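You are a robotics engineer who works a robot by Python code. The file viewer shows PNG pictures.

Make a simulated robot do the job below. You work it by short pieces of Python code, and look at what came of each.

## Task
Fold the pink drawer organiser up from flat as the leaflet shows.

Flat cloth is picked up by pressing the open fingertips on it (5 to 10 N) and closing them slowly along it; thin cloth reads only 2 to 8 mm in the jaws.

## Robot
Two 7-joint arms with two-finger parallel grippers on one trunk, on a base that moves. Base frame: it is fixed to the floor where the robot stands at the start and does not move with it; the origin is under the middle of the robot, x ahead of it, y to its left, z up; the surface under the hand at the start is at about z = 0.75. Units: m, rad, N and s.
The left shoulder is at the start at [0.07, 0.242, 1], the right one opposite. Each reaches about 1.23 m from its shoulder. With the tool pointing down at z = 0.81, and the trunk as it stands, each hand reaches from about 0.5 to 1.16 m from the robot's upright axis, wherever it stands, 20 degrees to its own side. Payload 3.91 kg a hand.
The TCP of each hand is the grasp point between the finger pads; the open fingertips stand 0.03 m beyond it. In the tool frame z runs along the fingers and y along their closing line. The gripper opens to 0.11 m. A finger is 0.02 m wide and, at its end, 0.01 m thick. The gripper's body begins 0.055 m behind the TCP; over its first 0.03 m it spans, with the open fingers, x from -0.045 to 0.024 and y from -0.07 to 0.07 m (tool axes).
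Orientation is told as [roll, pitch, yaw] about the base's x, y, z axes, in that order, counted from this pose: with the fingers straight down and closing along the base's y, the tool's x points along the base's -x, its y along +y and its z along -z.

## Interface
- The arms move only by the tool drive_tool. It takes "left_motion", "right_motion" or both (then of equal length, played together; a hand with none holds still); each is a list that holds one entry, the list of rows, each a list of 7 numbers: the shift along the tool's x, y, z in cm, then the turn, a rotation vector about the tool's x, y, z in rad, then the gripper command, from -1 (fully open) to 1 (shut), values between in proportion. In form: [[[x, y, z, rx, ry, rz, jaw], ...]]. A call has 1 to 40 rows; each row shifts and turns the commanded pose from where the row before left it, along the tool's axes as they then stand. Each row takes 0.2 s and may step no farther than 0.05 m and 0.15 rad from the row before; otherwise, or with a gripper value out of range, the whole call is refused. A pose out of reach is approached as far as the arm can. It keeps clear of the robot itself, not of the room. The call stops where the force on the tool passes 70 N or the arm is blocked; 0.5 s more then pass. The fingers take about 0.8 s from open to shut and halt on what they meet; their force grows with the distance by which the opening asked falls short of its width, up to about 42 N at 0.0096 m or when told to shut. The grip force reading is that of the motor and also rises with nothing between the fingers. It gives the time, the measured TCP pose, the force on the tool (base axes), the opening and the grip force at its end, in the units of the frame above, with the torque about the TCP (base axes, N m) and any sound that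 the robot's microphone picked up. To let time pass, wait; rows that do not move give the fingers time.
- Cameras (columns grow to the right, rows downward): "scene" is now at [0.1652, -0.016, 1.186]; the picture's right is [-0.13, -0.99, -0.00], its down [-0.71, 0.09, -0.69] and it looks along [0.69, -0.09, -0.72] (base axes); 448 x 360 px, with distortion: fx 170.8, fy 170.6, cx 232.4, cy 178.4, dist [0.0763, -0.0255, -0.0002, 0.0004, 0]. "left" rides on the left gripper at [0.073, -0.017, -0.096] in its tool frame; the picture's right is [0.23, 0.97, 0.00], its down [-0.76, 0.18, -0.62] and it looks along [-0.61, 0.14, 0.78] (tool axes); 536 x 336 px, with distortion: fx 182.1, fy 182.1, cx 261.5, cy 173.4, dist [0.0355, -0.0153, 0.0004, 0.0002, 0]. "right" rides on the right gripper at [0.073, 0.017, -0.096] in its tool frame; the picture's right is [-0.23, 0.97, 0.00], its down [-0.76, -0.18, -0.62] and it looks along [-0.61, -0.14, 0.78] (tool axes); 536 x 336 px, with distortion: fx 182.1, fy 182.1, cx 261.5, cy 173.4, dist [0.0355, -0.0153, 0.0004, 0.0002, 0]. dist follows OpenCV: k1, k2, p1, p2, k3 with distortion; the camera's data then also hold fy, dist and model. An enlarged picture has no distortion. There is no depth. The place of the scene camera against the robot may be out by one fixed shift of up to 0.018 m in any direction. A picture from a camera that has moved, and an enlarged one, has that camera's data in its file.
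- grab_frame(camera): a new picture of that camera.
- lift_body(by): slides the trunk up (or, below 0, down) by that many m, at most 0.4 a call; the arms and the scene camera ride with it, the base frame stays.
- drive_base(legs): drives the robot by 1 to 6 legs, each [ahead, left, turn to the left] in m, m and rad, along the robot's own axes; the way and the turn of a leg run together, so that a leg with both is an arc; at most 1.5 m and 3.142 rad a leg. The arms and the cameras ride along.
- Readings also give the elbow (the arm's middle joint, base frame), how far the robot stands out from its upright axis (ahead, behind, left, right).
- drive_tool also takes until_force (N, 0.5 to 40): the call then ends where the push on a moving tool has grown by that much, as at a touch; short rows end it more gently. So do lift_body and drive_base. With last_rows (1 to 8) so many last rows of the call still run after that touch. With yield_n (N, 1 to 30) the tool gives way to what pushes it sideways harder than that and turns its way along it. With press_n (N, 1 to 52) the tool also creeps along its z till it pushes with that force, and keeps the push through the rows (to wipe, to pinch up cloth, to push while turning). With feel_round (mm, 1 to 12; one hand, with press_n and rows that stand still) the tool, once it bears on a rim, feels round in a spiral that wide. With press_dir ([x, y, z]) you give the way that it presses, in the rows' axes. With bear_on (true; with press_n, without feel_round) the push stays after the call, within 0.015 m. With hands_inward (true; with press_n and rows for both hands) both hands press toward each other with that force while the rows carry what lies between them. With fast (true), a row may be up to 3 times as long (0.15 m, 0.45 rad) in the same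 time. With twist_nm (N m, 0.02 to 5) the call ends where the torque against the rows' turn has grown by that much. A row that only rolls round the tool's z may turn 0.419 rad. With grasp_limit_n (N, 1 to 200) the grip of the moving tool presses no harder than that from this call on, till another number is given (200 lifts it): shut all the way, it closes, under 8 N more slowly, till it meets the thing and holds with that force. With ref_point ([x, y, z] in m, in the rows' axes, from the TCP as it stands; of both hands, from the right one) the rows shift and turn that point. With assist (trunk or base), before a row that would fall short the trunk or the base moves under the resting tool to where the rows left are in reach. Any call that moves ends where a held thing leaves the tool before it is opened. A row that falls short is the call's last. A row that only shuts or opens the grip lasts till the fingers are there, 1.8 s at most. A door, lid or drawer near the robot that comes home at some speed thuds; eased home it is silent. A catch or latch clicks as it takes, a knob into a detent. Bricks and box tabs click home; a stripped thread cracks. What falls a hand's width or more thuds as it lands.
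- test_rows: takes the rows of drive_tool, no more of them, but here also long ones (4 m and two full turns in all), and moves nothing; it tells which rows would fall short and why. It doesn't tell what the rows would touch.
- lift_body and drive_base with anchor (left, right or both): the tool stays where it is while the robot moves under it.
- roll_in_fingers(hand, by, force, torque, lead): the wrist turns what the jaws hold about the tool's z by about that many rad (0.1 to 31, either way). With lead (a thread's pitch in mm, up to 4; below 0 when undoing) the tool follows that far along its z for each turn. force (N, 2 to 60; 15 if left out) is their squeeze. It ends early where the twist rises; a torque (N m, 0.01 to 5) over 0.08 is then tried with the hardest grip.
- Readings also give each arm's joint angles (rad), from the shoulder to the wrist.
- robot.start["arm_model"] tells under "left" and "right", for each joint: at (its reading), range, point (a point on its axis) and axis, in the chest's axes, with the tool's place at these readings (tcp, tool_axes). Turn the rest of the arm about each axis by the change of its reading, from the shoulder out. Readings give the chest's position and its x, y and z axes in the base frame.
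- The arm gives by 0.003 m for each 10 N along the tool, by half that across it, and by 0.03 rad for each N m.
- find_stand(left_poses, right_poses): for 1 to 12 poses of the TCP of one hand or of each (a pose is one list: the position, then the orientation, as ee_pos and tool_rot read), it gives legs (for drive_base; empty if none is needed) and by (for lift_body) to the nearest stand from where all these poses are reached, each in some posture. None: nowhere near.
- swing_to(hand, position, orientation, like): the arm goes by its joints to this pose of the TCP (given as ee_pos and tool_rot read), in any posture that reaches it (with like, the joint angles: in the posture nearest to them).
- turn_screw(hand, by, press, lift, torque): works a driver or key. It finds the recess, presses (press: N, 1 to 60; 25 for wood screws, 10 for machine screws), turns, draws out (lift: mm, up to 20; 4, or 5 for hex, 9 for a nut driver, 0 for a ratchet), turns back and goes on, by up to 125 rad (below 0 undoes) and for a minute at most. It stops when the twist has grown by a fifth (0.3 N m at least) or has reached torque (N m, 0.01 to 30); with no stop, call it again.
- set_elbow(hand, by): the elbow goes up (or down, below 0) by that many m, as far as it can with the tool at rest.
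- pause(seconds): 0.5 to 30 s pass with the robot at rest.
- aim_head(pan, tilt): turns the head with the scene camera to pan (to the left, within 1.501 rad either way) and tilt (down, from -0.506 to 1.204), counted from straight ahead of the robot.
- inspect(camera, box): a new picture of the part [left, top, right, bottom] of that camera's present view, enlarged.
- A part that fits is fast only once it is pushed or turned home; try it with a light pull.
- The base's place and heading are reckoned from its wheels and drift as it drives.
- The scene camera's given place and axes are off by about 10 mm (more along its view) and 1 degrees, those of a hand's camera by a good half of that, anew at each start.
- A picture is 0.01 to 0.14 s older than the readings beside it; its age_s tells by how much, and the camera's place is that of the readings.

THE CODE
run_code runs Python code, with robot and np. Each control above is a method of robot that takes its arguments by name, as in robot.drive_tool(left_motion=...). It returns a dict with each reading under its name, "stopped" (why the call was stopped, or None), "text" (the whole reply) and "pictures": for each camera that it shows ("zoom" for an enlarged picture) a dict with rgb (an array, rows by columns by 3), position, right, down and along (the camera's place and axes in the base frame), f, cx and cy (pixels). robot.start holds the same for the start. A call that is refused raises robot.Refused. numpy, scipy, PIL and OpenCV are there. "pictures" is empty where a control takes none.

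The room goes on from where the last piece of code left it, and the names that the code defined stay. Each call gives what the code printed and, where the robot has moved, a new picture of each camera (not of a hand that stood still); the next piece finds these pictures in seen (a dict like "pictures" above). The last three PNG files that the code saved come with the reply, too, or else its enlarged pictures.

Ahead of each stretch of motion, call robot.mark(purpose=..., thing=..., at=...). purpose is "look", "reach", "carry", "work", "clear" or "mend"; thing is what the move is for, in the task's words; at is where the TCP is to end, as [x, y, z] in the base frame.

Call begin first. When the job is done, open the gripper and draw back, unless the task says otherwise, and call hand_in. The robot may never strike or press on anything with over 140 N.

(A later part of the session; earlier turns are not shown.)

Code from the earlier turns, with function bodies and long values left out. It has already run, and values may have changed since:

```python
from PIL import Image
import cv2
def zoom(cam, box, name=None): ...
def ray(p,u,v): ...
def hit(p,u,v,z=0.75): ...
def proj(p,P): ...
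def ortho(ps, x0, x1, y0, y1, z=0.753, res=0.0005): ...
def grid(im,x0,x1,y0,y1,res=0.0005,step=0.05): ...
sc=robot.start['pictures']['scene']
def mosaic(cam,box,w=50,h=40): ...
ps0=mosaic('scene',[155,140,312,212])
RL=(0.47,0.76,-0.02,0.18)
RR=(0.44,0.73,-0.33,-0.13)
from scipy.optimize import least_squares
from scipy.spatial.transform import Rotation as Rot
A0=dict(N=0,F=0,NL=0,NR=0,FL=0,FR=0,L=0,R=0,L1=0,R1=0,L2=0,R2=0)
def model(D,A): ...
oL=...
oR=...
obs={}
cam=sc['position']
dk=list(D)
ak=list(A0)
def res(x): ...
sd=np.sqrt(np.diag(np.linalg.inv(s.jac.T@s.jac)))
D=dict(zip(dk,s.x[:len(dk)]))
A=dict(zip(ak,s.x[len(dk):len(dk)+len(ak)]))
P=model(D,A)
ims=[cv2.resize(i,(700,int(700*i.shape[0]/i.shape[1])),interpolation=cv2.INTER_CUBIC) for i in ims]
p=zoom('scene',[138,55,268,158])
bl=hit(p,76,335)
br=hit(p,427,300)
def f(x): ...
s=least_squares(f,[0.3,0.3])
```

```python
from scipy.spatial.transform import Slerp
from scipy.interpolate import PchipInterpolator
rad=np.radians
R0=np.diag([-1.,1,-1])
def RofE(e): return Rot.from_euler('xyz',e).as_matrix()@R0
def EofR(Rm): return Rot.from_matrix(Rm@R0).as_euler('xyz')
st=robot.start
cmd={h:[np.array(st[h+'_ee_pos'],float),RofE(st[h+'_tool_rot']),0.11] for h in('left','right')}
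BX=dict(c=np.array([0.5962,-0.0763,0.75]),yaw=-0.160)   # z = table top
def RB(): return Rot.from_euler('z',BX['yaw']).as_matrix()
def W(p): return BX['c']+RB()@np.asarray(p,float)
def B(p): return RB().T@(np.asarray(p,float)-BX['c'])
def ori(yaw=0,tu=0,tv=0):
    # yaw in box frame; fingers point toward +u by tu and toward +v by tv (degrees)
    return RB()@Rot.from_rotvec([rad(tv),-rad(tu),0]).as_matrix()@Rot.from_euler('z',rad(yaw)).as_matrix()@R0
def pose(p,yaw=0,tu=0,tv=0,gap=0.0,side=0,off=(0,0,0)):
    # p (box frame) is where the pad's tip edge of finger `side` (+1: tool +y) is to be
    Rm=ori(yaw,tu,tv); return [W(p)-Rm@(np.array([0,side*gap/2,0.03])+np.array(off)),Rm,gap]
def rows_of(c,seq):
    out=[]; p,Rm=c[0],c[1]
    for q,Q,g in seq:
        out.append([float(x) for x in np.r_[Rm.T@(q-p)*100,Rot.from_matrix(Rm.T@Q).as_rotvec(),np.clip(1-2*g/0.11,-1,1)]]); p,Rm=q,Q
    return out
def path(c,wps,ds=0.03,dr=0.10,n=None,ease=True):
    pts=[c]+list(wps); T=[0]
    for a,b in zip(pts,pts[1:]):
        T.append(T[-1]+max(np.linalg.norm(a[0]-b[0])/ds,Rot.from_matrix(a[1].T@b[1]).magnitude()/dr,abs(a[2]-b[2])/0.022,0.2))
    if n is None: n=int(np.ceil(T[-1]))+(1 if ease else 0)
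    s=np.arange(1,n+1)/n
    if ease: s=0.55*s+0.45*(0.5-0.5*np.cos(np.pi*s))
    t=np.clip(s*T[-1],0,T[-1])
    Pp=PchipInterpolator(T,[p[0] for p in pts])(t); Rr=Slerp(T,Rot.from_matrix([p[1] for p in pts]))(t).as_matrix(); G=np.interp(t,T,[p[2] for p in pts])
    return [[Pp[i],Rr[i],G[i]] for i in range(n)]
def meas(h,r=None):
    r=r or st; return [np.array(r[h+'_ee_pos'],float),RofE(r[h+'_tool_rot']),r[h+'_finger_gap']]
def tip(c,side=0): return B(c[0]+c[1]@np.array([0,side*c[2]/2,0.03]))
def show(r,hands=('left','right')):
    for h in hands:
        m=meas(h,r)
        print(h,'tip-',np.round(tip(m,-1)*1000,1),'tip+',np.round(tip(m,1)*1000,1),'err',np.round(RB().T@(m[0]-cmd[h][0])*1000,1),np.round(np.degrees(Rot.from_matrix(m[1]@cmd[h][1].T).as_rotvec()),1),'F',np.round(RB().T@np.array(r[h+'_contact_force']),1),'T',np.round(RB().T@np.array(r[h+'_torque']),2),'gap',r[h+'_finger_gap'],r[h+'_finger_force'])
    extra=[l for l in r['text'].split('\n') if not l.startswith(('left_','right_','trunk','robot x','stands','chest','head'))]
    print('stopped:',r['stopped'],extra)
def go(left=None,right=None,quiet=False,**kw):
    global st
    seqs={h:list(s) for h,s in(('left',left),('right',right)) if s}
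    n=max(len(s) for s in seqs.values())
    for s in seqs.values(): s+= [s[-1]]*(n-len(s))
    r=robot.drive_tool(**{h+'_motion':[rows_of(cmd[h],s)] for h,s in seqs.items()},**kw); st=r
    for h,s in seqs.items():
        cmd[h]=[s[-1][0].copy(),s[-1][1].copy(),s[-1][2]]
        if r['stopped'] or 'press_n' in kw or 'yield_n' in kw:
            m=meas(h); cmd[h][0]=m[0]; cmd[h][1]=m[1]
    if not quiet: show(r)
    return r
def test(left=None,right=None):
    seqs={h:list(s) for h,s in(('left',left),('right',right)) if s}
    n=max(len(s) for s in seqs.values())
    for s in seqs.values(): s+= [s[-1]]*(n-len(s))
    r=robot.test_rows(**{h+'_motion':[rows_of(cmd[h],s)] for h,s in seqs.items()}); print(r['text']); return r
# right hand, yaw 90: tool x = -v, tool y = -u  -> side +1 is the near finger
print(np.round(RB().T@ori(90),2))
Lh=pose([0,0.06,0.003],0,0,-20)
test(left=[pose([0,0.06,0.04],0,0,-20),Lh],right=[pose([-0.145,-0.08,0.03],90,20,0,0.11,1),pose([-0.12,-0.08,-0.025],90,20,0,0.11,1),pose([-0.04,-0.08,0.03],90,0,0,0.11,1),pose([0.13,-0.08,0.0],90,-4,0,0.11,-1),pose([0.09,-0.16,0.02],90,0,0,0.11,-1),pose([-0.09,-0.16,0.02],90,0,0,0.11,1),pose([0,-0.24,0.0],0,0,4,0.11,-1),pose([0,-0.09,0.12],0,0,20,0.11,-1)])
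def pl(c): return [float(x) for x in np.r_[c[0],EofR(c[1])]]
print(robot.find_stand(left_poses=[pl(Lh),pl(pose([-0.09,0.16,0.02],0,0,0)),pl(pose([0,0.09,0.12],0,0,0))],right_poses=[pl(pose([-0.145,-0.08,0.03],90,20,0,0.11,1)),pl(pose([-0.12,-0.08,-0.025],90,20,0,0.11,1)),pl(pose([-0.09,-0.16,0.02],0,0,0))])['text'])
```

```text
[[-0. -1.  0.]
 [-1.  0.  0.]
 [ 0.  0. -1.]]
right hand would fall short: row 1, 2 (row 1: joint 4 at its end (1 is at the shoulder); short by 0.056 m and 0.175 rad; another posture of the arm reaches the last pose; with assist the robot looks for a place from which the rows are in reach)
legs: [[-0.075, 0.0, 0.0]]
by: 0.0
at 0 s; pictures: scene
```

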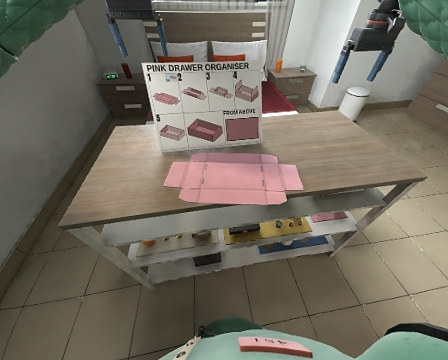

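```python
AM=robot.start['arm_model']
def fk(h,q,cp,ca):
    m=AM[h]; Rm=np.eye(3); t=np.zeros(3); pts=[]
    for i in range(7):
        p=np.array(m['point'][i]); a=np.array(m['axis'][i]); a=a/np.linalg.norm(a)
        pts.append(cp+ca.T@(Rm@p+t))
        Ri=Rot.from_rotvec(a*(q[i]-m['at'][i])).as_matrix()
        t=t+Rm@(p-Ri@p); Rm=Rm@Ri
    return cp+ca.T@(Rm@np.array(m['tcp'])+t), ca.T@Rm@np.array(m['tool_axes']).T, np.array(pts)
def ik(h,c,q0,cp,ca):
    rg=np.array(AM[h]['range']); q0=np.clip(q0,rg[:,0]+1e-3,rg[:,1]-1e-3)
    def f(q):
        p,Rm,_=fk(h,q,cp,ca); return np.r_[(p-c[0])*100,Rot.from_matrix(Rm@c[1].T).as_rotvec()*30,(q-q0)*0.2]
    s=least_squares(f,q0,bounds=(rg[:,0],rg[:,1])); return s.x,np.linalg.norm(s.fun[:6]),np.minimum(s.x-rg[:,0],rg[:,1]-s.x)
cp=np.array(st['chest position']); ca=np.array(st['chest axes'])
tests={'right':[pose([-0.145,-0.08,0.03],90,25,0,0.11,1),pose([-0.04,-0.08,0.03],90,0,0,0.11,1),pose([0.13,-0.08,0.0],90,-4,0,0.11,-1),pose([-0.09,-0.16,0.02],90,0,0,0.0,1),pose([0,-0.24,0.0],0,0,4,0.11,-1),pose([0,-0.09,0.12],0,0,20,0.11,-1)],
 'left':[Lh,pose([-0.09,0.16,0.02],0,0,0),pose([0,0.09,0.12],0,0,0),pose([0,0.16,0.02],-90,0,0)]}
for dx,dz in((-0.12,0),(-0.12,0.1),(0,0.22),(-0.06,0.15),(-0.16,0)):
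    print(dx,dz)
    for h in tests:
        q=np.array(st[h+'_joint angles'])
        for c in tests[h]:
            q,e,mg=ik(h,c,q,cp+[dx,0,dz],ca); print('  ',h,np.round(q,2),round(e,2),'margin',round(mg.min(),2),mg.argmin()+1,'elbow',np.round(fk(h,q,cp+[dx,0,dz],ca)[2][3],2))
```

```text
-0.12 0
   right [ 1.37  0.82 -1.35  2.37  1.09 -1.75  0.04] 0.0 margin 0.15 4 elbow [ 0.34 -0.62  0.93]
   right [ 1.33  0.75 -1.27  1.93  1.45 -1.76 -0.27] 0.0 margin 0.25 6 elbow [ 0.36 -0.59  0.91]
   right [ 1.32  0.7  -1.28  1.74  1.47 -1.75 -0.4 ] 0.0 margin 0.25 6 elbow [ 0.38 -0.57  0.9 ]
   right [ 1.28  0.97 -1.25  2.21  1.48 -1.73 -0.2 ] 0.0 margin 0.28 6 elbow [ 0.28 -0.67  0.91]
   right [ 1.22  0.97 -1.19  2.02  1.46 -1.67  1.17] 0.0 margin 0.34 6 elbow [ 0.27 -0.67  0.9 ]
   right [ 1.32  0.77 -1.07  1.97  1.62 -1.6   1.32] 0.0 margin 0.4 6 elbow [ 0.35 -0.6   0.92]
   left [ 1.21  0.55 -1.19  1.83  1.49 -1.52  1.05] 0.0 margin 0.48 6 elbow [0.4  0.49 0.84]
   left [ 1.3   0.7  -1.27  2.06  1.44 -1.77  1.16] 0.0 margin 0.23 6 elbow [0.37 0.56 0.89]
   left [ 1.44  0.49 -1.24  1.8   1.52 -1.86  1.13] 0.0 margin 0.15 6 elbow [0.44 0.46 0.95]
   left [ 1.38  0.62 -1.35  1.84  1.45 -1.72 -0.54] 0.0 margin 0.29 6 elbow [0.4  0.53 0.92]
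-0.12 0.1
   right [ 1.27  0.83 -1.47  2.34  0.9  -1.65  0.05] 0.0 margin 0.17 4 elbow [ 0.32 -0.62  0.99]
   right [ 1.25  0.76 -1.35  1.91  1.35 -1.64 -0.29] 0.0 margin 0.37 6 elbow [ 0.35 -0.59  0.97]
   right [ 1.24  0.7  -1.36  1.71  1.39 -1.63 -0.43] 0.0 margin 0.37 6 elbow [ 0.37 -0.57  0.97]
   right [ 1.18  0.97 -1.35  2.19  1.33 -1.61 -0.22] 0.0 margin 0.32 4 elbow [ 0.26 -0.67  0.98]
   right [ 1.1   0.96 -1.23  1.99  1.33 -1.56  1.14] 0.0 margin 0.45 6 elbow [ 0.26 -0.67  0.96]
   right [ 1.19  0.79 -1.11  1.99  1.5  -1.51  1.28] 0.0 margin 0.5 6 elbow [ 0.33 -0.6   0.97]
   left [ 1.11  0.55 -1.25  1.8   1.4  -1.43  0.99] 0.0 margin 0.58 6 elbow [0.38 0.5  0.9 ]
   left [ 1.19  0.7  -1.34  2.04  1.3  -1.68  1.12] 0.0 margin 0.33 6 elbow [0.36 0.56 0.95]
   left [ 1.33  0.5  -1.29  1.82  1.41 -1.78  1.11] 0.0 margin 0.23 6 elbow [0.43 0.47 0.99]
   left [ 1.31  0.63 -1.44  1.82  1.36 -1.6  -0.56] 0.0 margin 0.41 6 elbow [0.4  0.53 0.98]
0 0.22
   right [ 1.09  0.85 -1.68  2.48  0.58 -1.65  0.24] 0.0 margin 0.03 4 elbow [ 0.41 -0.62  1.04]
   right [ 1.12  0.84 -1.5   2.11  1.17 -1.5  -0.14] 0.0 margin 0.4 4 elbow [ 0.42 -0.62  1.05]
   right [ 1.12  0.8  -1.49  1.93  1.26 -1.48 -0.28] 0.0 margin 0.53 6 elbow [ 0.43 -0.6   1.04]
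   right [ 1.03  1.04 -1.53  2.35  1.07 -1.46 -0.08] 0.0 margin 0.17 4 elbow [ 0.33 -0.69  1.06]
   right [ 0.91  1.06 -1.33  2.17  1.14 -1.39  1.25] 0.0 margin 0.34 4 elbow [ 0.31 -0.7   1.04]
   right [ 1.01  0.9  -1.2   2.23  1.31 -1.37  1.4 ] 0.0 margin 0.28 4 elbow [ 0.38 -0.65  1.04]
   left [ 0.94  0.62 -1.35  1.98  1.2  -1.3   1.11] 0.0 margin 0.53 4 elbow [0.45 0.53 0.95]
   left [ 1.    0.76 -1.45  2.21  1.08 -1.59  1.26] 0.0 margin 0.31 4 elbow [0.42 0.58 1.  ]
   left [ 1.15  0.56 -1.36  2.06  1.24 -1.71  1.27] 0.0 margin 0.29 6 elbow [0.51 0.5  1.03]
   left [ 1.2   0.69 -1.6   2.02  1.2  -1.46 -0.38] 0.0 margin 0.5 4 elbow [0.48 0.56 1.06]
-0.06 0.15
   right [ 1.19  0.85 -1.55  2.43  0.77 -1.66  0.15] 0.0 margin 0.08 4 elbow [ 0.37 -0.63  1.01]
   right [ 1.19  0.81 -1.41  2.03  1.28 -1.58 -0.21] 0.0 margin 0.43 6 elbow [ 0.38 -0.61  1.01]
   right [ 1.18  0.76 -1.4   1.84  1.34 -1.57 -0.35] 0.0 margin 0.44 6 elbow [ 0.4  -0.59  1.  ]
   right [ 1.11  1.01 -1.42  2.29  1.23 -1.55 -0.15] 0.0 margin 0.22 4 elbow [ 0.3  -0.68  1.01]
   right [ 1.01  1.02 -1.27  2.1   1.26 -1.49  1.2 ] 0.0 margin 0.41 4 elbow [ 0.28 -0.69  0.99]
   right [ 1.11  0.85 -1.14  2.12  1.43 -1.45  1.35] 0.0 margin 0.39 4 elbow [ 0.36 -0.63  0.99]
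   left [ 1.04  0.6  -1.29  1.91  1.32 -1.37  1.06] 0.0 margin 0.6 4 elbow [0.42 0.51 0.92]
   left [ 1.11  0.74 -1.38  2.14  1.22 -1.64  1.2 ] 0.0 margin 0.37 6 elbow [0.39 0.58 0.97]
   left [ 1.26  0.54 -1.32  1.95  1.35 -1.75  1.2 ] 0.0 margin 0.26 6 elbow [0.47 0.49 1.01]
   left [ 1.26  0.67 -1.5   1.94  1.3  -1.54 -0.47] 0.0 margin 0.47 6 elbow [0.44 0.55 1.01]
-0.16 0
   right [ 1.38  0.81 -1.35  2.28  1.08 -1.72 -0.02] 0.0 margin 0.23 4 elbow [ 0.3  -0.61  0.93]
   right [ 1.35  0.72 -1.28  1.83  1.44 -1.75 -0.33] 0.0 margin 0.25 6 elbow [ 0.33 -0.57  0.91]
   right [ 1.34  0.66 -1.29  1.63  1.46 -1.75 -0.46] 0.0 margin 0.26 6 elbow [ 0.35 -0.55  0.91]
   right [ 1.29  0.93 -1.26  2.12  1.47 -1.73 -0.25] 0.0 margin 0.28 6 elbow [ 0.25 -0.66  0.91]
   right [ 1.23  0.92 -1.19  1.93  1.45 -1.68  1.12] 0.0 margin 0.33 6 elbow [ 0.25 -0.65  0.9 ]
   right [ 1.33  0.73 -1.07  1.87  1.61 -1.61  1.26] 0.0 margin 0.39 6 elbow [ 0.33 -0.58  0.92]
   left [ 1.23  0.52 -1.19  1.73  1.5  -1.53  0.98] 0.0 margin 0.48 6 elbow [0.37 0.48 0.85]
   left [ 1.31  0.67 -1.28  1.97  1.43 -1.77  1.09] 0.0 margin 0.24 6 elbow [0.34 0.55 0.9 ]
   left [ 1.45  0.46 -1.25  1.7   1.5  -1.85  1.05] 0.0 margin 0.15 6 elbow [0.41 0.45 0.95]
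   left [ 1.39  0.59 -1.35  1.74  1.44 -1.71 -0.61] 0.0 margin 0.3 6 elbow [0.37 0.51 0.92]
at 0 s; pictures: none, as the robot has not moved
```

```python
tests['right'][0]=pose([-0.14,-0.08,0.02],90,20,0,0.11,1)
for dx,dz in((0,0.25),(0,0.32)):
    print(dx,dz)
    for h in tests:
        q=np.array(st[h+'_joint angles'])
        for c in tests[h]:
            q,e,mg=ik(h,c,q,cp+[dx,0,dz],ca); print('  ',h,np.round(q,2),round(e,2),'margin',round(mg.min(),2),mg.argmin()+1,'elbow',np.round(fk(h,q,cp+[dx,0,dz],ca)[2][3],2))
```

```text
0 0.25
   right [ 1.04  0.85 -1.67  2.4   0.62 -1.56  0.19] 0.0 margin 0.12 4 elbow [ 0.4  -0.63  1.05]
   right [ 1.09  0.83 -1.52  2.08  1.14 -1.46 -0.15] 0.0 margin 0.43 4 elbow [ 0.42 -0.62  1.07]
   right [ 1.09  0.78 -1.5   1.9   1.23 -1.44 -0.29] 0.0 margin 0.57 6 elbow [ 0.43 -0.6   1.06]
   right [ 1.    1.03 -1.56  2.31  1.03 -1.43 -0.09] 0.0 margin 0.2 4 elbow [ 0.33 -0.69  1.08]
   right [ 0.87  1.05 -1.34  2.14  1.1  -1.37  1.24] 0.0 margin 0.38 4 elbow [ 0.31 -0.69  1.06]
   right [ 0.96  0.9  -1.21  2.21  1.27 -1.34  1.38] 0.0 margin 0.3 4 elbow [ 0.38 -0.64  1.05]
   left [ 0.91  0.62 -1.36  1.95  1.17 -1.27  1.09] 0.0 margin 0.56 4 elbow [0.44 0.52 0.97]
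   left [ 0.97  0.75 -1.47  2.18  1.03 -1.56  1.24] 0.0 margin 0.34 4 elbow [0.42 0.58 1.01]
   left [ 1.11  0.56 -1.38  2.04  1.2  -1.69  1.26] 0.0 margin 0.32 6 elbow [0.5  0.5  1.05]
   left [ 1.18  0.68 -1.63  1.99  1.17 -1.42 -0.39] 0.0 margin 0.52 4 elbow [0.48 0.55 1.08]
0 0.32
   right [ 0.98  0.83 -1.74  2.3   0.51 -1.48  0.2 ] 0.0 margin 0.21 4 elbow [ 0.39 -0.62  1.09]
   right [ 1.04  0.81 -1.58  2.    1.06 -1.38 -0.16] 0.0 margin 0.51 4 elbow [ 0.41 -0.61  1.11]
   right [ 1.04  0.75 -1.56  1.82  1.17 -1.35 -0.31] 0.0 margin 0.66 6 elbow [ 0.43 -0.59  1.11]
   right [ 0.94  1.   -1.62  2.22  0.93 -1.34 -0.1 ] 0.0 margin 0.29 4 elbow [ 0.33 -0.68  1.13]
   right [ 0.79  1.01 -1.36  2.05  1.01 -1.29  1.22] 0.0 margin 0.46 4 elbow [ 0.3  -0.68  1.1 ]
   right [ 0.87  0.88 -1.24  2.16  1.17 -1.27  1.34] 0.0 margin 0.36 4 elbow [ 0.36 -0.64  1.09]
   left [ 0.85  0.6  -1.4   1.86  1.12 -1.2   1.04] 0.0 margin 0.65 4 elbow [0.43 0.52 1.02]
   left [ 0.89  0.73 -1.5   2.09  0.94 -1.49  1.21] 0.0 margin 0.42 4 elbow [0.4  0.58 1.05]
   left [ 1.04  0.56 -1.42  1.99  1.1  -1.62  1.22] 0.0 margin 0.38 6 elbow [0.48 0.5  1.08]
   left [ 1.13  0.66 -1.69  1.91  1.1  -1.33 -0.4 ] 0.0 margin 0.6 4 elbow [0.48 0.54 1.12]
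at 0 s; pictures: none, as the robot has not moved
```

```python
def mark(purpose,thing,c): robot.mark(purpose=purpose,thing=thing,at=[float(x) for x in c[0]])
Lw=[pose([0,0.065,0.035],0,0,-20)]
Rw=[pose([-0.142,-0.085,0.035],90,20,0,0.11,1)]
mark('reach','pink drawer organiser',Rw[-1])
st=robot.lift_body(by=0.27,anchor='both'); show(st)
for h in cmd: cmd[h][:2]=meas(h)[:2]
n=max(len(path(cmd['left'],Lw)),len(path(cmd['right'],Rw)))
sl,sr=path(cmd['left'],Lw,n=n),path(cmd['right'],Rw,n=n)
t=test(sl,sr)
if 'short' not in t['text'] or 'no row' in t['text'].lower():
    go(sl,sr)
print(st['text'])
```

```text
left tip- [227.2 241.2 289.4] tip+ [209.4 349.8 290. ] err [-0.   0.3 -0.3] [ 0.1  0.1 -0. ] F [-0.1 -0.   0.1] T [-0.03 -0.   -0.02] gap 0.1101 0.1
right tip- [ 218.7 -430.3  231. ] tip+ [ 201.1 -321.8  231.4] err [-0.4  0.2 -0.4] [0.1 0.  0. ] F [ 0.1  0.1 -0.9] T [ 0.01  0.02 -0.01] gap 0.1099 0.0
stopped: None ['time_s: 4.7']
every row is in reach
left tip- [-0.2 64.  39.4] tip+ [-0.2 64.  39.4] err [-0.3 -0.9  4.3] [-0.4  0.1  0.2] F [-0.5 -1.2 -0.2] T [0.03 0.01 0.02] gap 0.0 32.3
right tip- [-40.8 -82.3  73.3] tip+ [-144.   -82.3   35.5] err [-2.1  2.8  0.6] [-0.1 -0.1 -0. ] F [0.5 0.2 0.2] T [-0.    0.03 -0.02] gap 0.1099 0.1
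stopped: None ['time_s: 9.2', "left joints allow a turn about the tool's z of: [4.189, -2.443]", "right joints allow a turn about the tool's z of: [4.189, -3.84]"]
time_s: 9.2
left_ee_pos: [0.6078, -0.0028, 0.8175]
left_tool_rot: [-0.356, 0.0, -0.157]
left_contact_force: [-0.7, -1.1, -0.2]
left_torque: [0.03, 0.01, 0.02]
left_finger_gap: 0.0
left_finger_force: 32.3
left_joint angles: [0.934, 0.635, -1.365, 1.99, 1.182, -1.278, 1.112]
left_elbow: [0.4401, 0.534, 1.0044]
right_ee_pos: [0.4817, -0.1411, 0.8326]
right_tool_rot: [-0.351, 0.002, 1.41]
right_contact_force: [0.5, 0.1, 0.2]
right_torque: [0.0, 0.03, -0.02]
right_finger_gap: 0.1099
right_finger_force: 0.1
right_joint angles: [0.949, 0.862, -1.595, 2.419, 0.576, -1.607, 0.155]
right_elbow: [0.3795, -0.6297, 1.0479]
left joints allow a turn about the tool's z of: [4.189, -2.443]
right joints allow a turn about the tool's z of: [4.189, -3.84]
trunk travel left (down, up): [-0.715, 0.225]
robot x, y, heading: [0.0022, 0.0003, 0.001]
stands out: [0.676, 0.27, 0.618, 0.71]
chest position: [0.0095, -0.001, 1.2679]
chest axes: [[1.0, 0.0, -0.0081], [0.0, 1.0, 0.0007], [0.0081, -0.0007, 1.0]]
head pan, tilt: [-0.131, 0.792]
at 9 s; pictures: scene, right, left
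```

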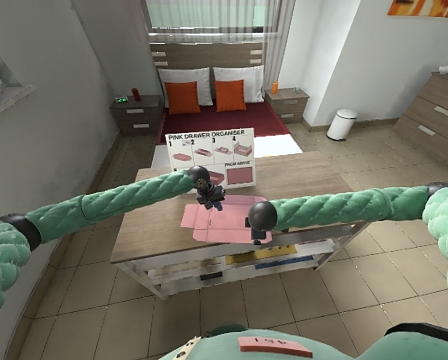

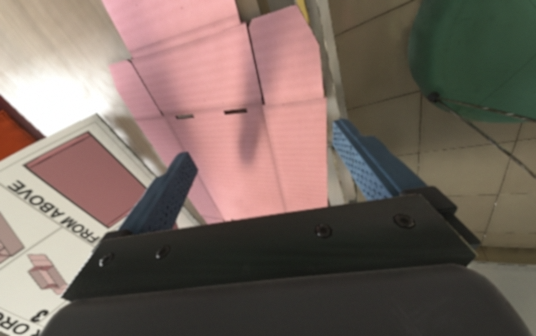

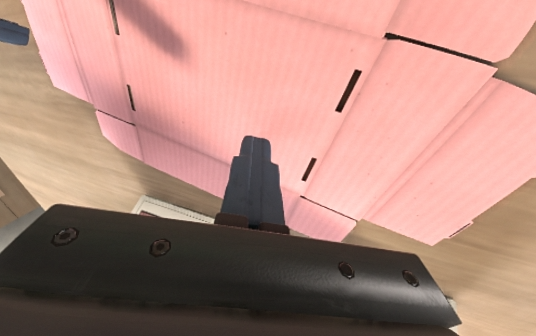

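```python
for h in cmd: cmd[h][:2]=meas(h)[:2]
A=dict(A0)
def edges():
    E=[]
    for n in 'NF':
        E+=[(n+'Lc',n+'Rc'),(n+'Lw',n+'Rw')]
        for m in 'LR':
            k=n+m; E+=[(k+'c',k+'w')]+[(k+'e%d'%i,k+'e%d'%(i+1)) for i in range(5)]+[(k+'h',k+'t'),(k+'s',k+'s2'),(k+'s2',k+'i')]+[(k+'o%d'%i,k+'o%d'%((i+1)%4)) for i in range(4)]
    for m in 'LR': E+=[('N'+m+x,'F'+m+x) for x in('h','t','s2','i')]
    return E
def overlay(p,Aa=None,s=2.5,col=(0,255,255)):
    im=cv2.resize(p['rgb'],None,fx=s,fy=s,interpolation=cv2.INTER_CUBIC); P=model(D,Aa or A)
    for a,b in edges():
        X=np.array([W(P[a]*(1-t)+P[b]*t+[0,0,0.003]) for t in np.linspace(0,1,12)])
        d=X-p['position']; ok=(d@p['along'])/np.linalg.norm(d,axis=1)>0.5
        uv=(proj(p,X)+0.5)*s-0.5
        for i in range(11):
            if ok[i] and ok[i+1]: cv2.line(im,tuple(np.round(uv[i]).astype(int)),tuple(np.round(uv[i+1]).astype(int)),col,1,cv2.LINE_AA)
    return im
V1={k:seen[k] for k in seen}
Image.fromarray(overlay(seen['left'])).save('a.png')
pr=zoom('right',[60,0,420,225]); V1['rz']=pr
Image.fromarray(overlay(pr)).save('b.png')
pz=zoom('scene',[175,175,295,260]); V1['sz']=pz
Image.fromarray(overlay(pz)).save('c.png')
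```

```text
at 9 s; pictures: a.png, b.png, c.png
```

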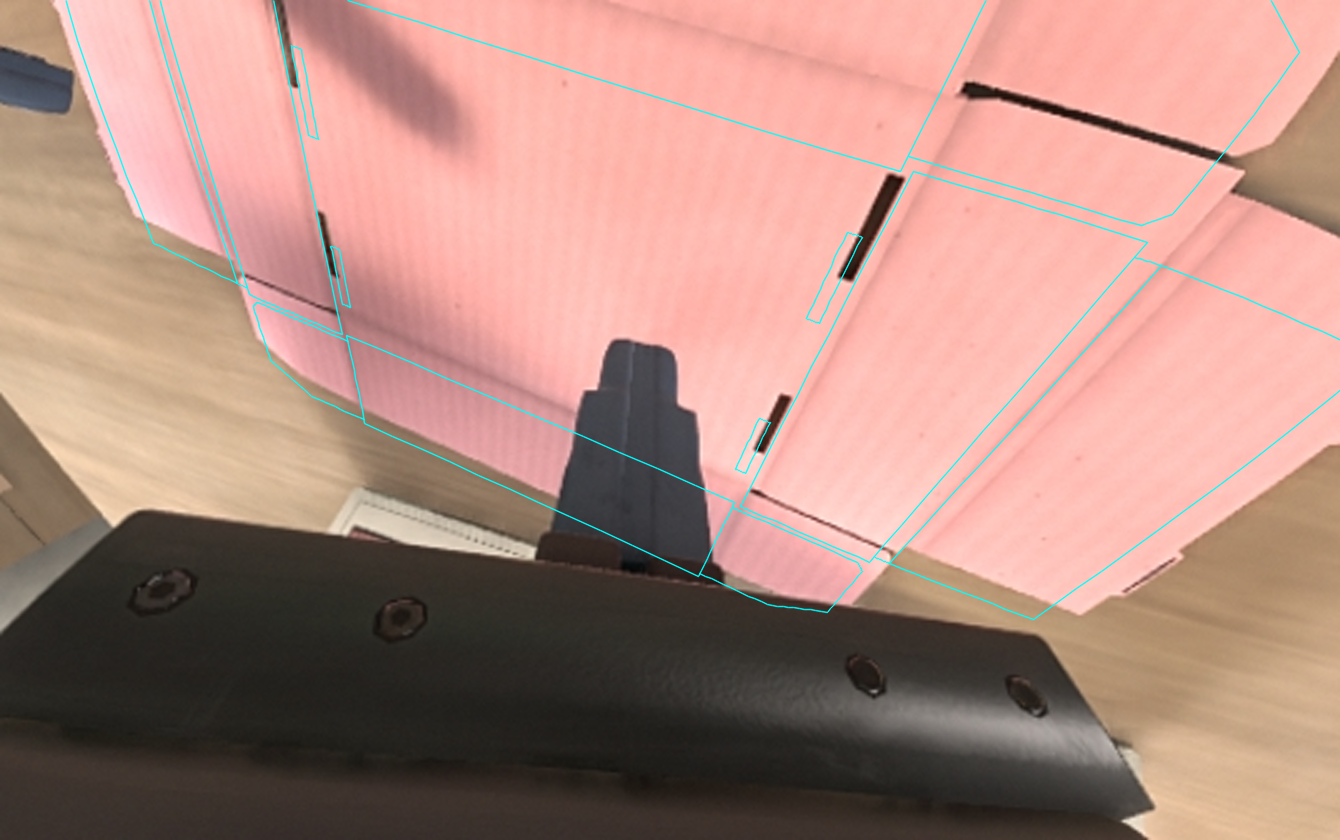

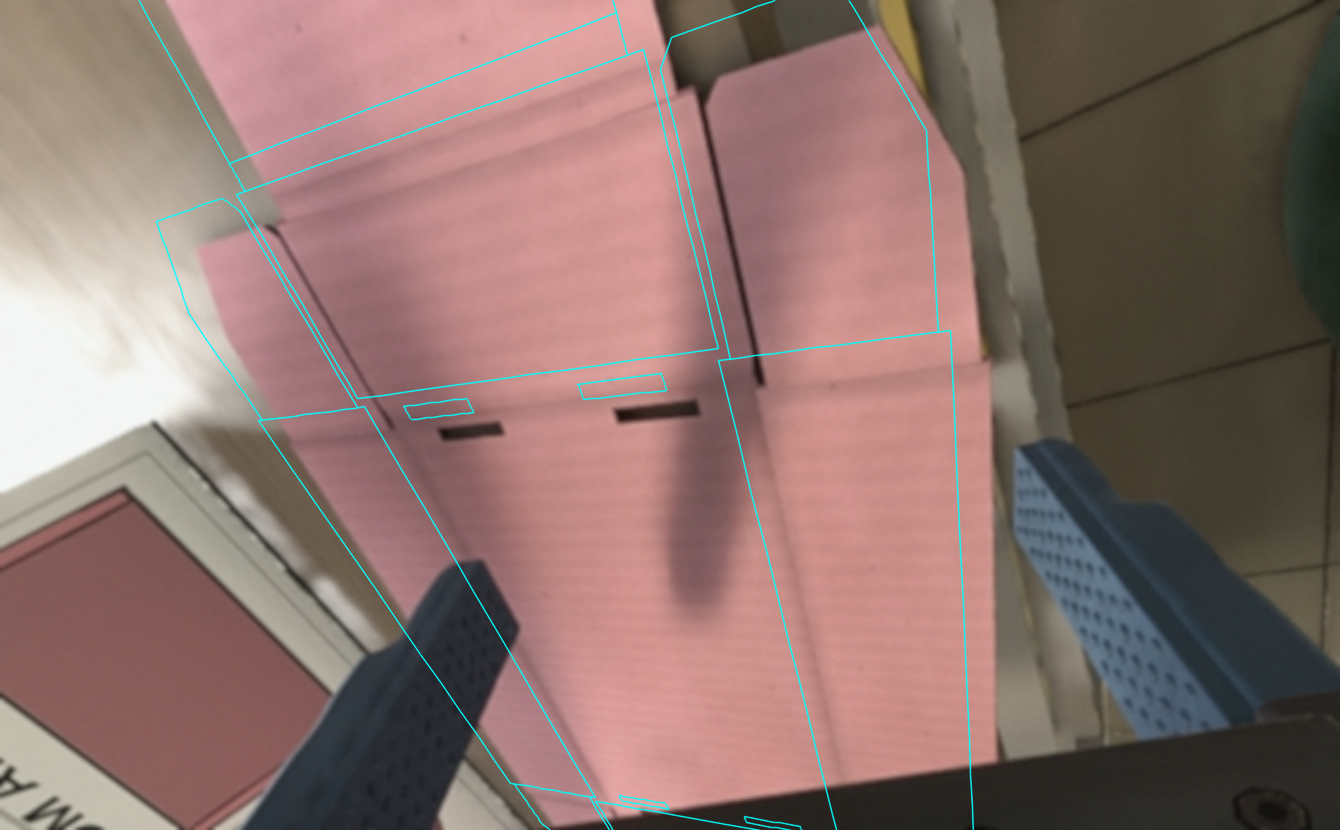

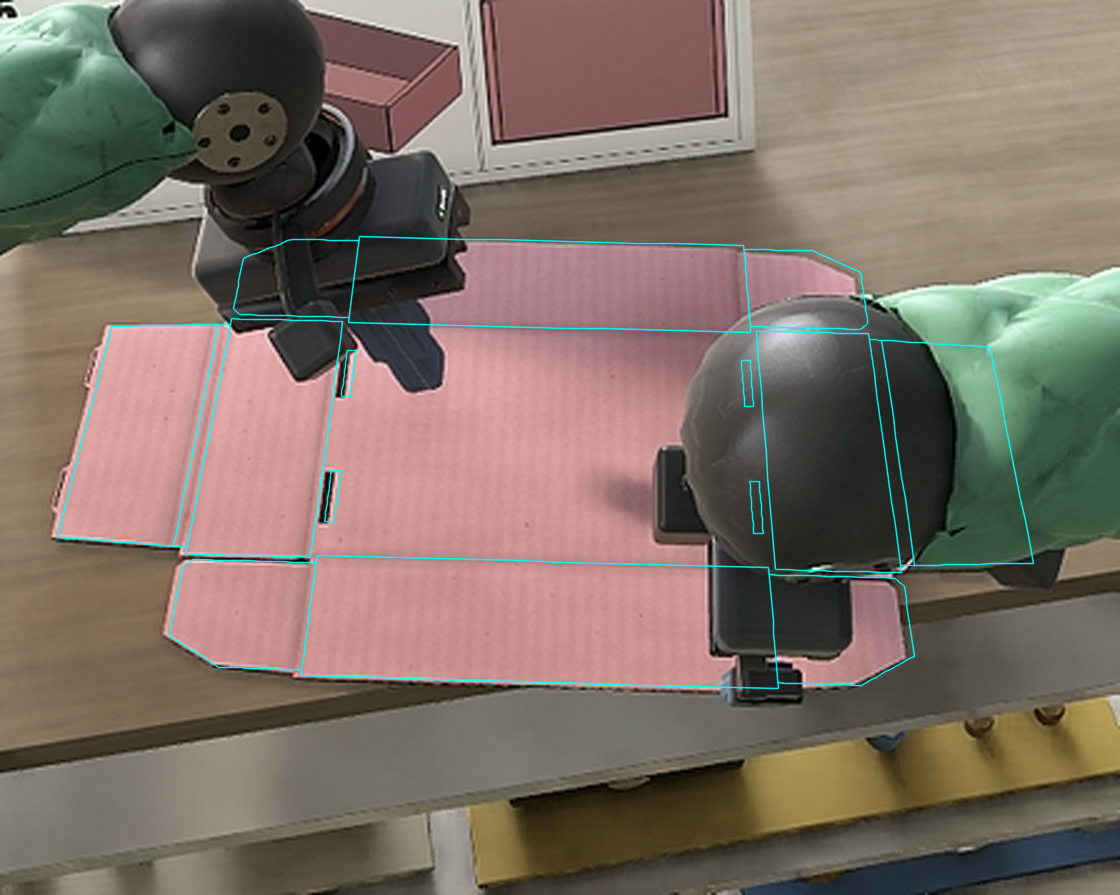

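```python
def un(d,s=2.5): return {k:(np.array(v)+0.5)/s-0.5 for k,v in d.items()}
OB=[]  # (camera, picture, box points)
OB.append(('left',V1['left'],un(dict(NLc=(961,95),NLe5=(966,82),NLt=(1245,172),NLe4=(1232,156),NLe3=(1272,146),NLs=(1232,191),NLo0=(904,178),NLo1=(888,173),NLo2=(837,277),NLo3=(852,282),FLo3=(792,398),FLo2=(780,394),FLo1=(753,449),FLo0=(763,453),FLi=(1082,613),FLt=(890,550),NRo2=(298,87),NRo3=(290,85),FRo2=(324,213),FRo3=(317,211),FRo0=(331,276),FRo1=(338,278),FRi=(133,215),FRw=(356,402),FRe2=(256,338),FRt=(240,274)))))
OB.append(('right',V1['rz'],un(dict(NRt=(696,88),NRe3=(718,77),NRe2=(879,25),NRe1=(965,175),NRw=(991,361),NRc=(757,386),NRe5=(766,385),NRo0=(696,400),NRo1=(700,414),NRo2=(619,423),NRo3=(614,410),FRo3=(498,422),FRo2=(504,434),FRo1=(444,441),FRo0=(438,429),FRe2=(198,246),FRt=(276,227)))))
OB.append(('scene',V1['sz'],un(dict(NLi=(51,537),FLi=(104,326),NLe2=(162,633),NLw=(294,676),NLt=(180,552),FRw=(740,248),FRe2=(857,273),NLo0=(319,523)))))
OB.append(('scene',ps0[0],{k:proj(ps0[0],v) for k,v in obs.items() if k[2:] in('w','i','o0','e2','t')}))
S0=robot.start
FO=[('right',V1['rz'],meas('right'),un({(1,1):(1015,448),(-1,1):(1015,527),(1,-1):(482,561),(-1,-1):(520,630)})),
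    ('left',S0['pictures']['left'],meas('left',S0),un({(1,1):(331,153),(-1,1):(320,173),(1,-1):(176,118),(-1,-1):(176,147)},1))]
def corr(p,e):
    M=np.stack([p['right'],p['down'],p['along']],1); q=dict(p); q['position']=p['position']+M@e[:3]; M=M@Rot.from_rotvec(e[3:]).as_matrix()
    q['right'],q['down'],q['along']=M.T; return q
ZT=[0.75,0.005]
def res(x):
    E=dict(left=x[0:6],right=x[6:12],scene=x[12:18]); cx,cy,cz,yaw,su,sv,fw=x[18:25]; P=model(D,A0); Rm=Rot.from_euler('z',yaw).as_matrix(); out=[]
    for c,p,o in OB:
        q=corr(p,E[c]); sg=0.7 if p['f']<1000 else 2
        for k,uv in o.items(): out+=list((proj(q,Rm@(P[k]*[su,sv,1])+[cx,cy,cz+0.003])-uv)/sg)
    for c,p,m,o in FO:
        q=corr(p,E[c])
        for (sx,sy),uv in o.items(): out+=list((proj(q,m[0]+m[1]@[sx*fw,sy*m[2]/2,0.03])-uv)/1.0)
    for c in E: out+=list(E[c][:3]/(0.012 if c=='scene' else 0.004))+list(E[c][3:]/(0.014 if c=='scene' else 0.008))
    out+=[(cz-ZT[0])/ZT[1],(fw-0.01)/0.001]
    return np.array(out)
s=least_squares(res,np.r_[np.zeros(18),0.58,-0.065,0.75,-0.16,1,1,0.01],x_scale='jac',loss='soft_l1')
sd=np.sqrt(np.diag(np.linalg.inv(s.jac.T@s.jac))); np.set_printoptions(suppress=True,linewidth=160)
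print(np.round(s.x[:18].reshape(3,6),4)); print(np.round(s.x[18:],4),np.round(sd[18:],4)); print(np.round(s.fun,1))
XB=s.x
```

```text
[[ 0.0068 -0.0027  0.0114 -0.0085 -0.0072 -0.0018]
 [ 0.0036  0.0006  0.0037  0.0063  0.0012  0.0018]
 [-0.0123  0.0063  0.0053 -0.0073  0.0074 -0.0091]]
[ 0.5843 -0.0666  0.7479 -0.1574  0.9765  0.9797  0.0096] [0.0006 0.0004 0.0007 0.0035 0.004  0.0031 0.0004]
[-3.7  1.1 -0.9 -2.4 -1.1  1.8  2.5 -0.1 -0.1 -1.9 -2.6  1.4  1.2 -0.   0.4 -0.1  0.4 -0.1  0.3 -0.1  0.7 -0.2  0.6 -0.6  0.2  0.6  0.7  0.8  0.1  0.5  5.5
  0.7  0.1  0.6 -1.1 -0.2  0.3  0.3 -0.8 -0.6 -0.5 -0.7  0.2  0.1  0.3 -0.6  0.7  2.1  1.1  0.6 -3.8 -3.7 -3.5  0.9  0.   0.9  2.1 -0.1  1.6 -3.5 -2.7 -0.9
 -1.9  0.4  0.3  0.2  0.3 -0.7  0.6  0.4 -0.6  0.2 -0.8 -0.9  1.4 -0.5  1.7  0.4 -0.2  0.1 -0.7 -0.4 -1.1  1.6  1.3 -2.2  0.8 -0.3  1.4  0.   1.2  1.1  0.7
 -0.5  0.3  0.9 -2.1  0.6 -2.9  2.1 -0.1 -0.4 -0.2 -0.9 -0.1 -0.8 -0.3  0.1 -0.1 -0.9 -0.5 -0.  -0.4 -0.3 -0.1  0.8  0.4  0.1 -0.3 -0.2 -0.1 -0.1  0.9 -0.2
  0.1 -0.6  1.1  0.4 -0.3 -0.2 -0.3  0.1 -0.2  0.1 -0.8  1.1  0.2 -0.1  0.1  0.1  0.1 -0.3 -0.2  0.1 -0.5  3.4  0.  -0.2  0.5  0.3 -0.7 -1.2 -0.7 -1.3 -0.4
  1.4  1.4 -2.5  1.7 -0.7  2.9 -1.1 -0.9 -0.2  0.9  0.1  0.9  0.8  0.2  0.2 -1.   0.5  0.4 -0.5  0.5 -0.7 -0.4 -0.4]
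at 9 s; pictures: none, as the robot has not moved
```

```python
BX['c']=XB[18:21].copy(); BX['yaw']=XB[21]
e=pose([0,0.06,-0.002],0,0,-20)
mark('reach','pink drawer organiser',e)
r=go(left=path(cmd['left'],[pose([0,0.06,0.016],0,0,-20),e],ds=0.006,ease=False),until_force=3)
def hold(h,N=14,n=5):
    d=cmd[h][1].T@np.array([0,0,-1.])
    return go(**{h:[cmd[h]]*n},press_n=N,press_dir=[float(x) for x in d],bear_on=True)
if r['stopped']:
    mark('work','pink drawer organiser',cmd['left']); hold('left')
```

```text
left tip- [-0.2 61.1  7. ] tip+ [-0.2 61.1  7. ] err [0. 0. 0.] [0. 0. 0.] F [0.2 1.1 1.1] T [ 0.01  0.   -0.02] gap 0.0 32.4
right tip- [-27.6 -89.9  75.3] tip+ [-130.8  -89.6   37.5] err [ 0.2 -0.1 -0.1] [0. 0. 0.] F [-0.3  0.2  0.4] T [ 0.04 -0.01 -0.01] gap 0.1099 0.1
stopped: stopped in row 8 (left hand): the force on the tool changed by as much as was asked; the commanded pose now lies on the row's line, as far along as the tool got ['time_s: 11.6', "left joints allow a turn about the tool's z of: [4.189, -2.618]", "stopped in row 8 (left hand): the force on the tool changed by as much as was asked; the commanded pose now lies on the row's line, as far along as the tool got"]
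left tip- [-0.6 61.6  7.3] tip+ [-0.6 61.6  7.3] err [0. 0. 0.] [0. 0. 0.] F [-2.3  1.8 13.8] T [0.06 0.1  0.02] gap 0.0 32.6
right tip- [-28.  -89.9  75.3] tip+ [-131.2  -89.6   37.5] err [-0.2 -0.  -0.1] [0. 0. 0.] F [-0.2  0.4  0.1] T [ 0.   -0.02  0.03] gap 0.1099 0.0
stopped: None ['time_s: 12.7', "left joints allow a turn about the tool's z of: [4.189, -2.618]"]
at 13 s; pictures: scene, left
```

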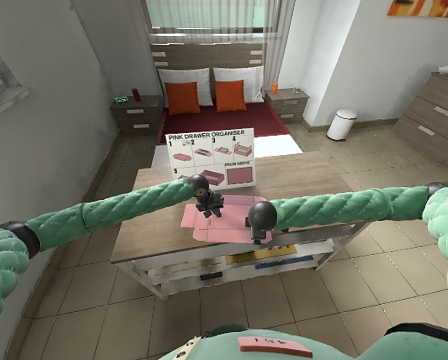

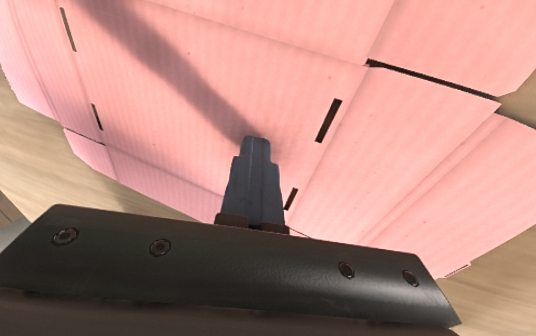

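```python
D0=dict(D)
def setD(x):
    for k in D0: D[k]=D0[k]*(x[22] if k in('a','h1','g','h2','s1','s2','a2','a3','a4','su0','su1') else x[23])
setD(XB)
CE=dict(left=XB[0:6],right=XB[6:12],scene=XB[12:18])
def cz(cam,box): return corr(zoom(cam,box),CE[cam])
V2=dict(a=zoom('left',[268,40,536,208]),b=zoom('left',[0,0,268,168]),c=zoom('left',[230,120,500,290]))
for k in V2: Image.fromarray(overlay(corr(V2[k],CE['left']))).save(k+'.png')
```

```text
at 13 s; pictures: a.png, b.png, c.png
```

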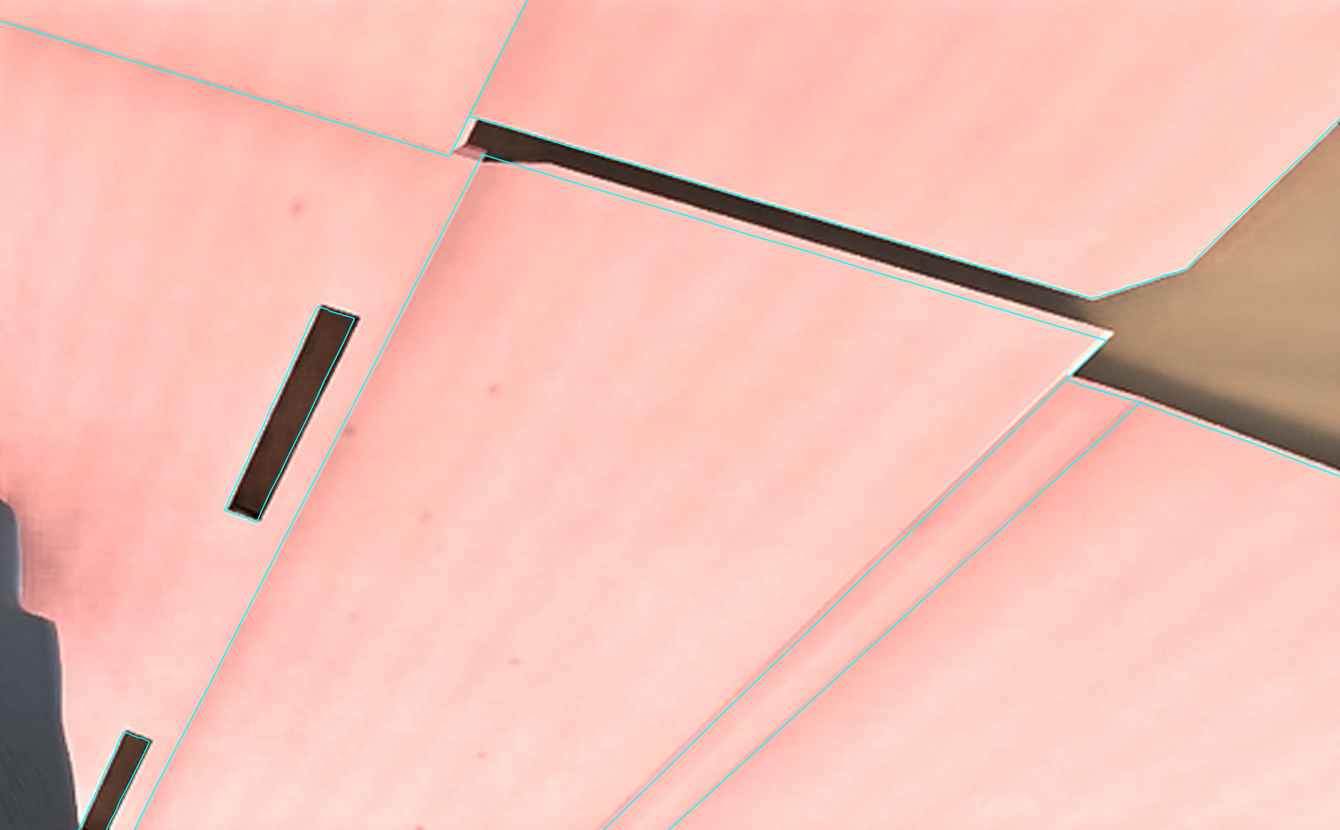

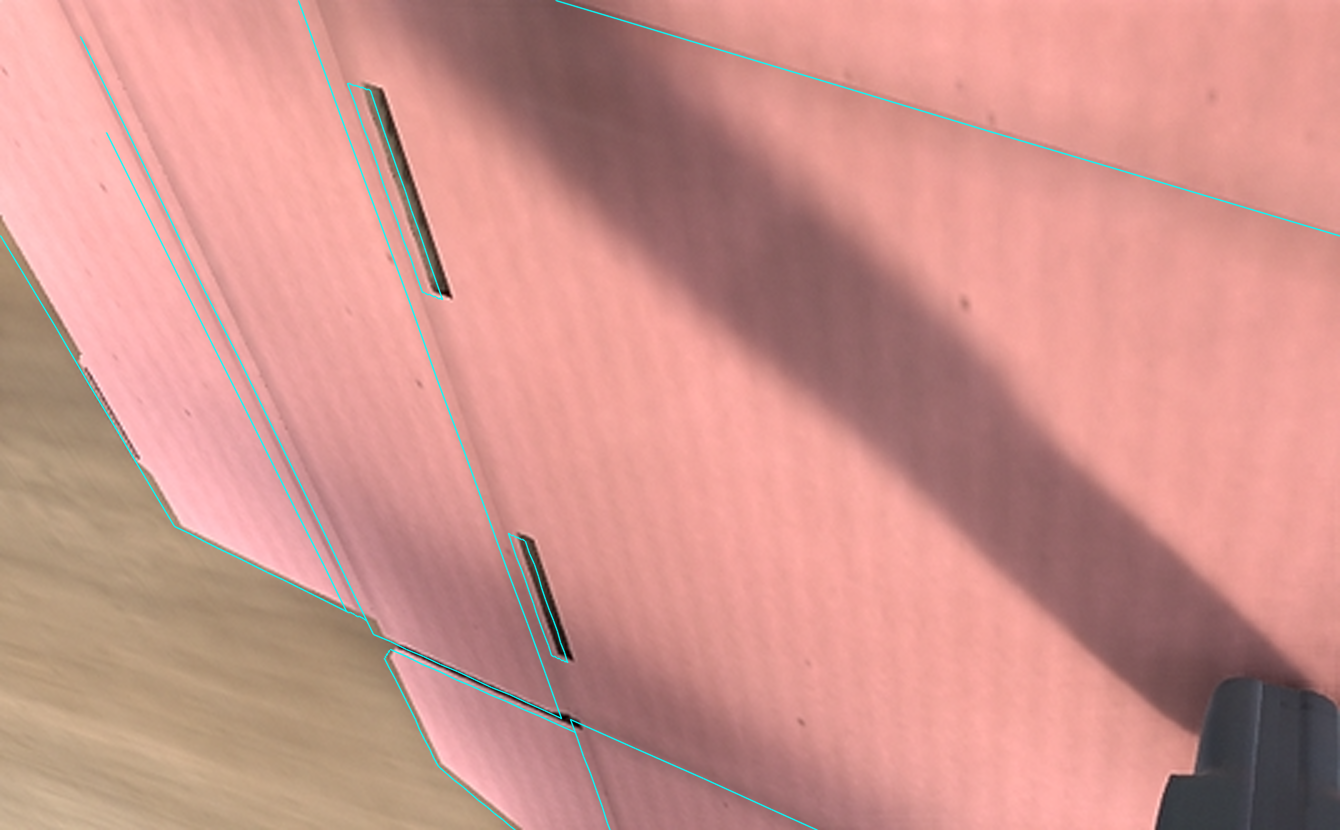

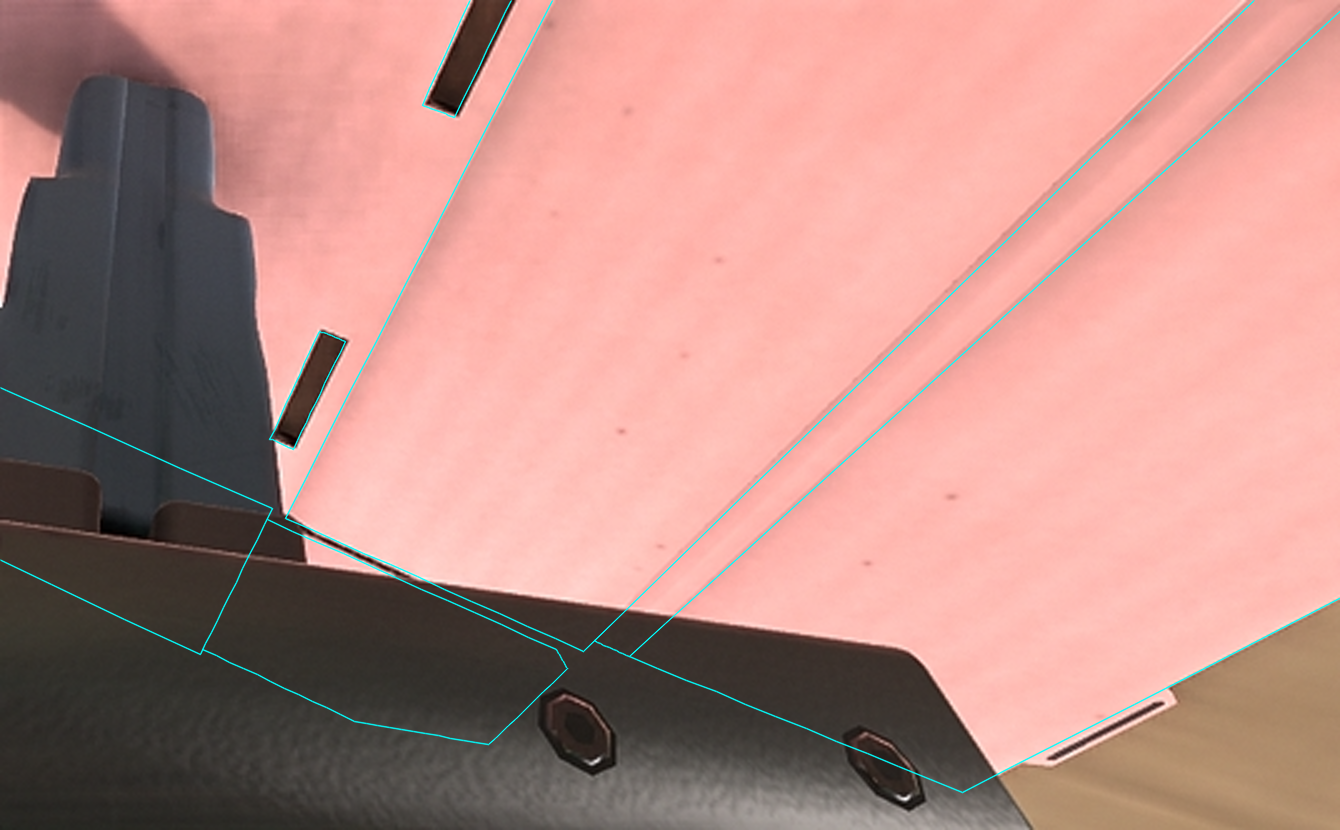

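```python
OB.append(('left',V2['a'],un(dict(NLo1=(321,304),NLo0=(361,316),NLo3=(261,521),NLo2=(227,510),NLe5=(477,120),NLe4=(1093,299),NLe3=(1187,269)))))
OB.append(('left',V2['b'],un(dict(NRo1=(382,88),NRo2=(453,299),FRo2=(533,539),FRo1=(574,661),FRi=(183,526),FRe2=(442,764),FRe3=(390,657)))))
OB.append(('left',V2['c'],un(dict(FLo2=(322,329),FLo3=(348,339),FLo0=(297,448),FLo1=(273,439)))))
ZT[:]=[0.749,0.0006]; D.update(D0)
s=least_squares(res,XB,x_scale='jac',loss='soft_l1'); XB=s.x
print(np.round(s.x[:18].reshape(3,6),4)); print(np.round(s.x[18:],4))
setD(XB); CE=dict(left=XB[0:6],right=XB[6:12],scene=XB[12:18]); BX['c']=XB[18:21].copy(); BX['yaw']=XB[21]
print({k:round(float(v),4) for k,v in D.items()})
def wallpt(su,phi,r,out=0.0015):
    t=rad(phi); return np.array([su*(D['a']+r*np.cos(t)+out*np.sin(t)),0,0.0015+r*np.sin(t)-out*np.cos(t)])
vN=np.array([0,-0.085,0]); dn=np.array([np.sin(rad(20)),0,-np.cos(rad(20))])
wp=[pose(vN+[-0.133,0,0.005],90,20,0,0.11,1),pose(vN+wallpt(-1,0,D['h1']+0.003)+0.021*dn,90,20,0,0.11,1)]
arc=[pose(vN+wallpt(-1,ph,D['h1'])+s_*dn,90,20,0,0.11,1) for ph,s_ in((6,0.020),(15,0.018),(30,0.015),(45,0.013),(60,0.012))]+[pose(vN+wallpt(-1,ph,0.045),90,tu,0,0.11,1) for ph,tu in((75,19),(90,15))]
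s1=path(cmd['right'],wp,ds=0.015); s2=path(wp[-1],arc,ds=0.008); s2+=[s2[-1]]*3
t=test(right=s1+s2)
if 'every row' in t['text']:
    mark('reach','near long wall',wp[-1]); go(right=s1)
    mark('work','near long wall',arc[-1]); go(right=s2,until_force=14)
```

```text
[[ 0.0069 -0.0013  0.0109 -0.0066 -0.0087 -0.0012]
 [ 0.0041  0.0008  0.0034  0.0065 -0.0014  0.003 ]
 [-0.0135  0.0074  0.0031 -0.0051  0.0086 -0.0069]]
[ 0.5851 -0.0663  0.7477 -0.1602  0.9827  0.9841  0.0095]
{'a': 0.0661, 'b1': 0.1052, 'b2': 0.1082, 'h1': 0.0575, 'g': 0.0036, 'h2': 0.0548, 'e1': 0.0369, 'e': 0.0617, 's1': 0.0409, 's2': 0.0075, 'e2': 0.0576, 'a2': 0.067, 'h3': 0.0585, 'w': 0.0064, 'a3': 0.0632, 'h4': 0.0555, 'a4': 0.0604, 'sv0': 0.0993, 'sv1': 0.1038, 'su0': 0.0212, 'su1': 0.0487}
every row is in reach
left tip- [-1.4 61.1  7.6] tip+ [-1.4 61.1  7.6] err [0. 0. 0.] [0. 0. 0.] F [-1.6  0.6 13.3] T [ 0.03  0.04 -0.04] gap 0.0 31.9
right tip- [-16.8 -86.3  16.9] tip+ [-120.   -86.3  -20.8] err [-0.7 -1.2 -1. ] [-0.1 -0.1 -0. ] F [ 0.2 -0.2 -0.5] T [-0.02 -0.01  0.  ] gap 0.1099 0.0
stopped: None ['time_s: 14.5', "right joints allow a turn about the tool's z of: [4.189, -3.84]"]
left tip- [ 1.5 61.1  6. ] tip+ [ 1.5 61.1  6. ] err [ 2.6 -0.1 -1.6] [-0.1 -0.3  0.2] F [ 3.1  2.2 13.1] T [ 0.   -0.14  0.05] gap 0.0 33.0
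right tip- [ 37.9 -85.4  76.9] tip+ [-68.3 -86.4  48.6] err [-0.7 -0.9  2. ] [-0.2  0.1  0.5] F [-3.6 -2.  -2. ] T [-0.09  0.02  0.18] gap 0.1099 0.1
stopped: None ['time_s: 19.2', "right joints allow a turn about the tool's z of: [3.84, -3.491]"]
at 19 s; pictures: scene, right
```

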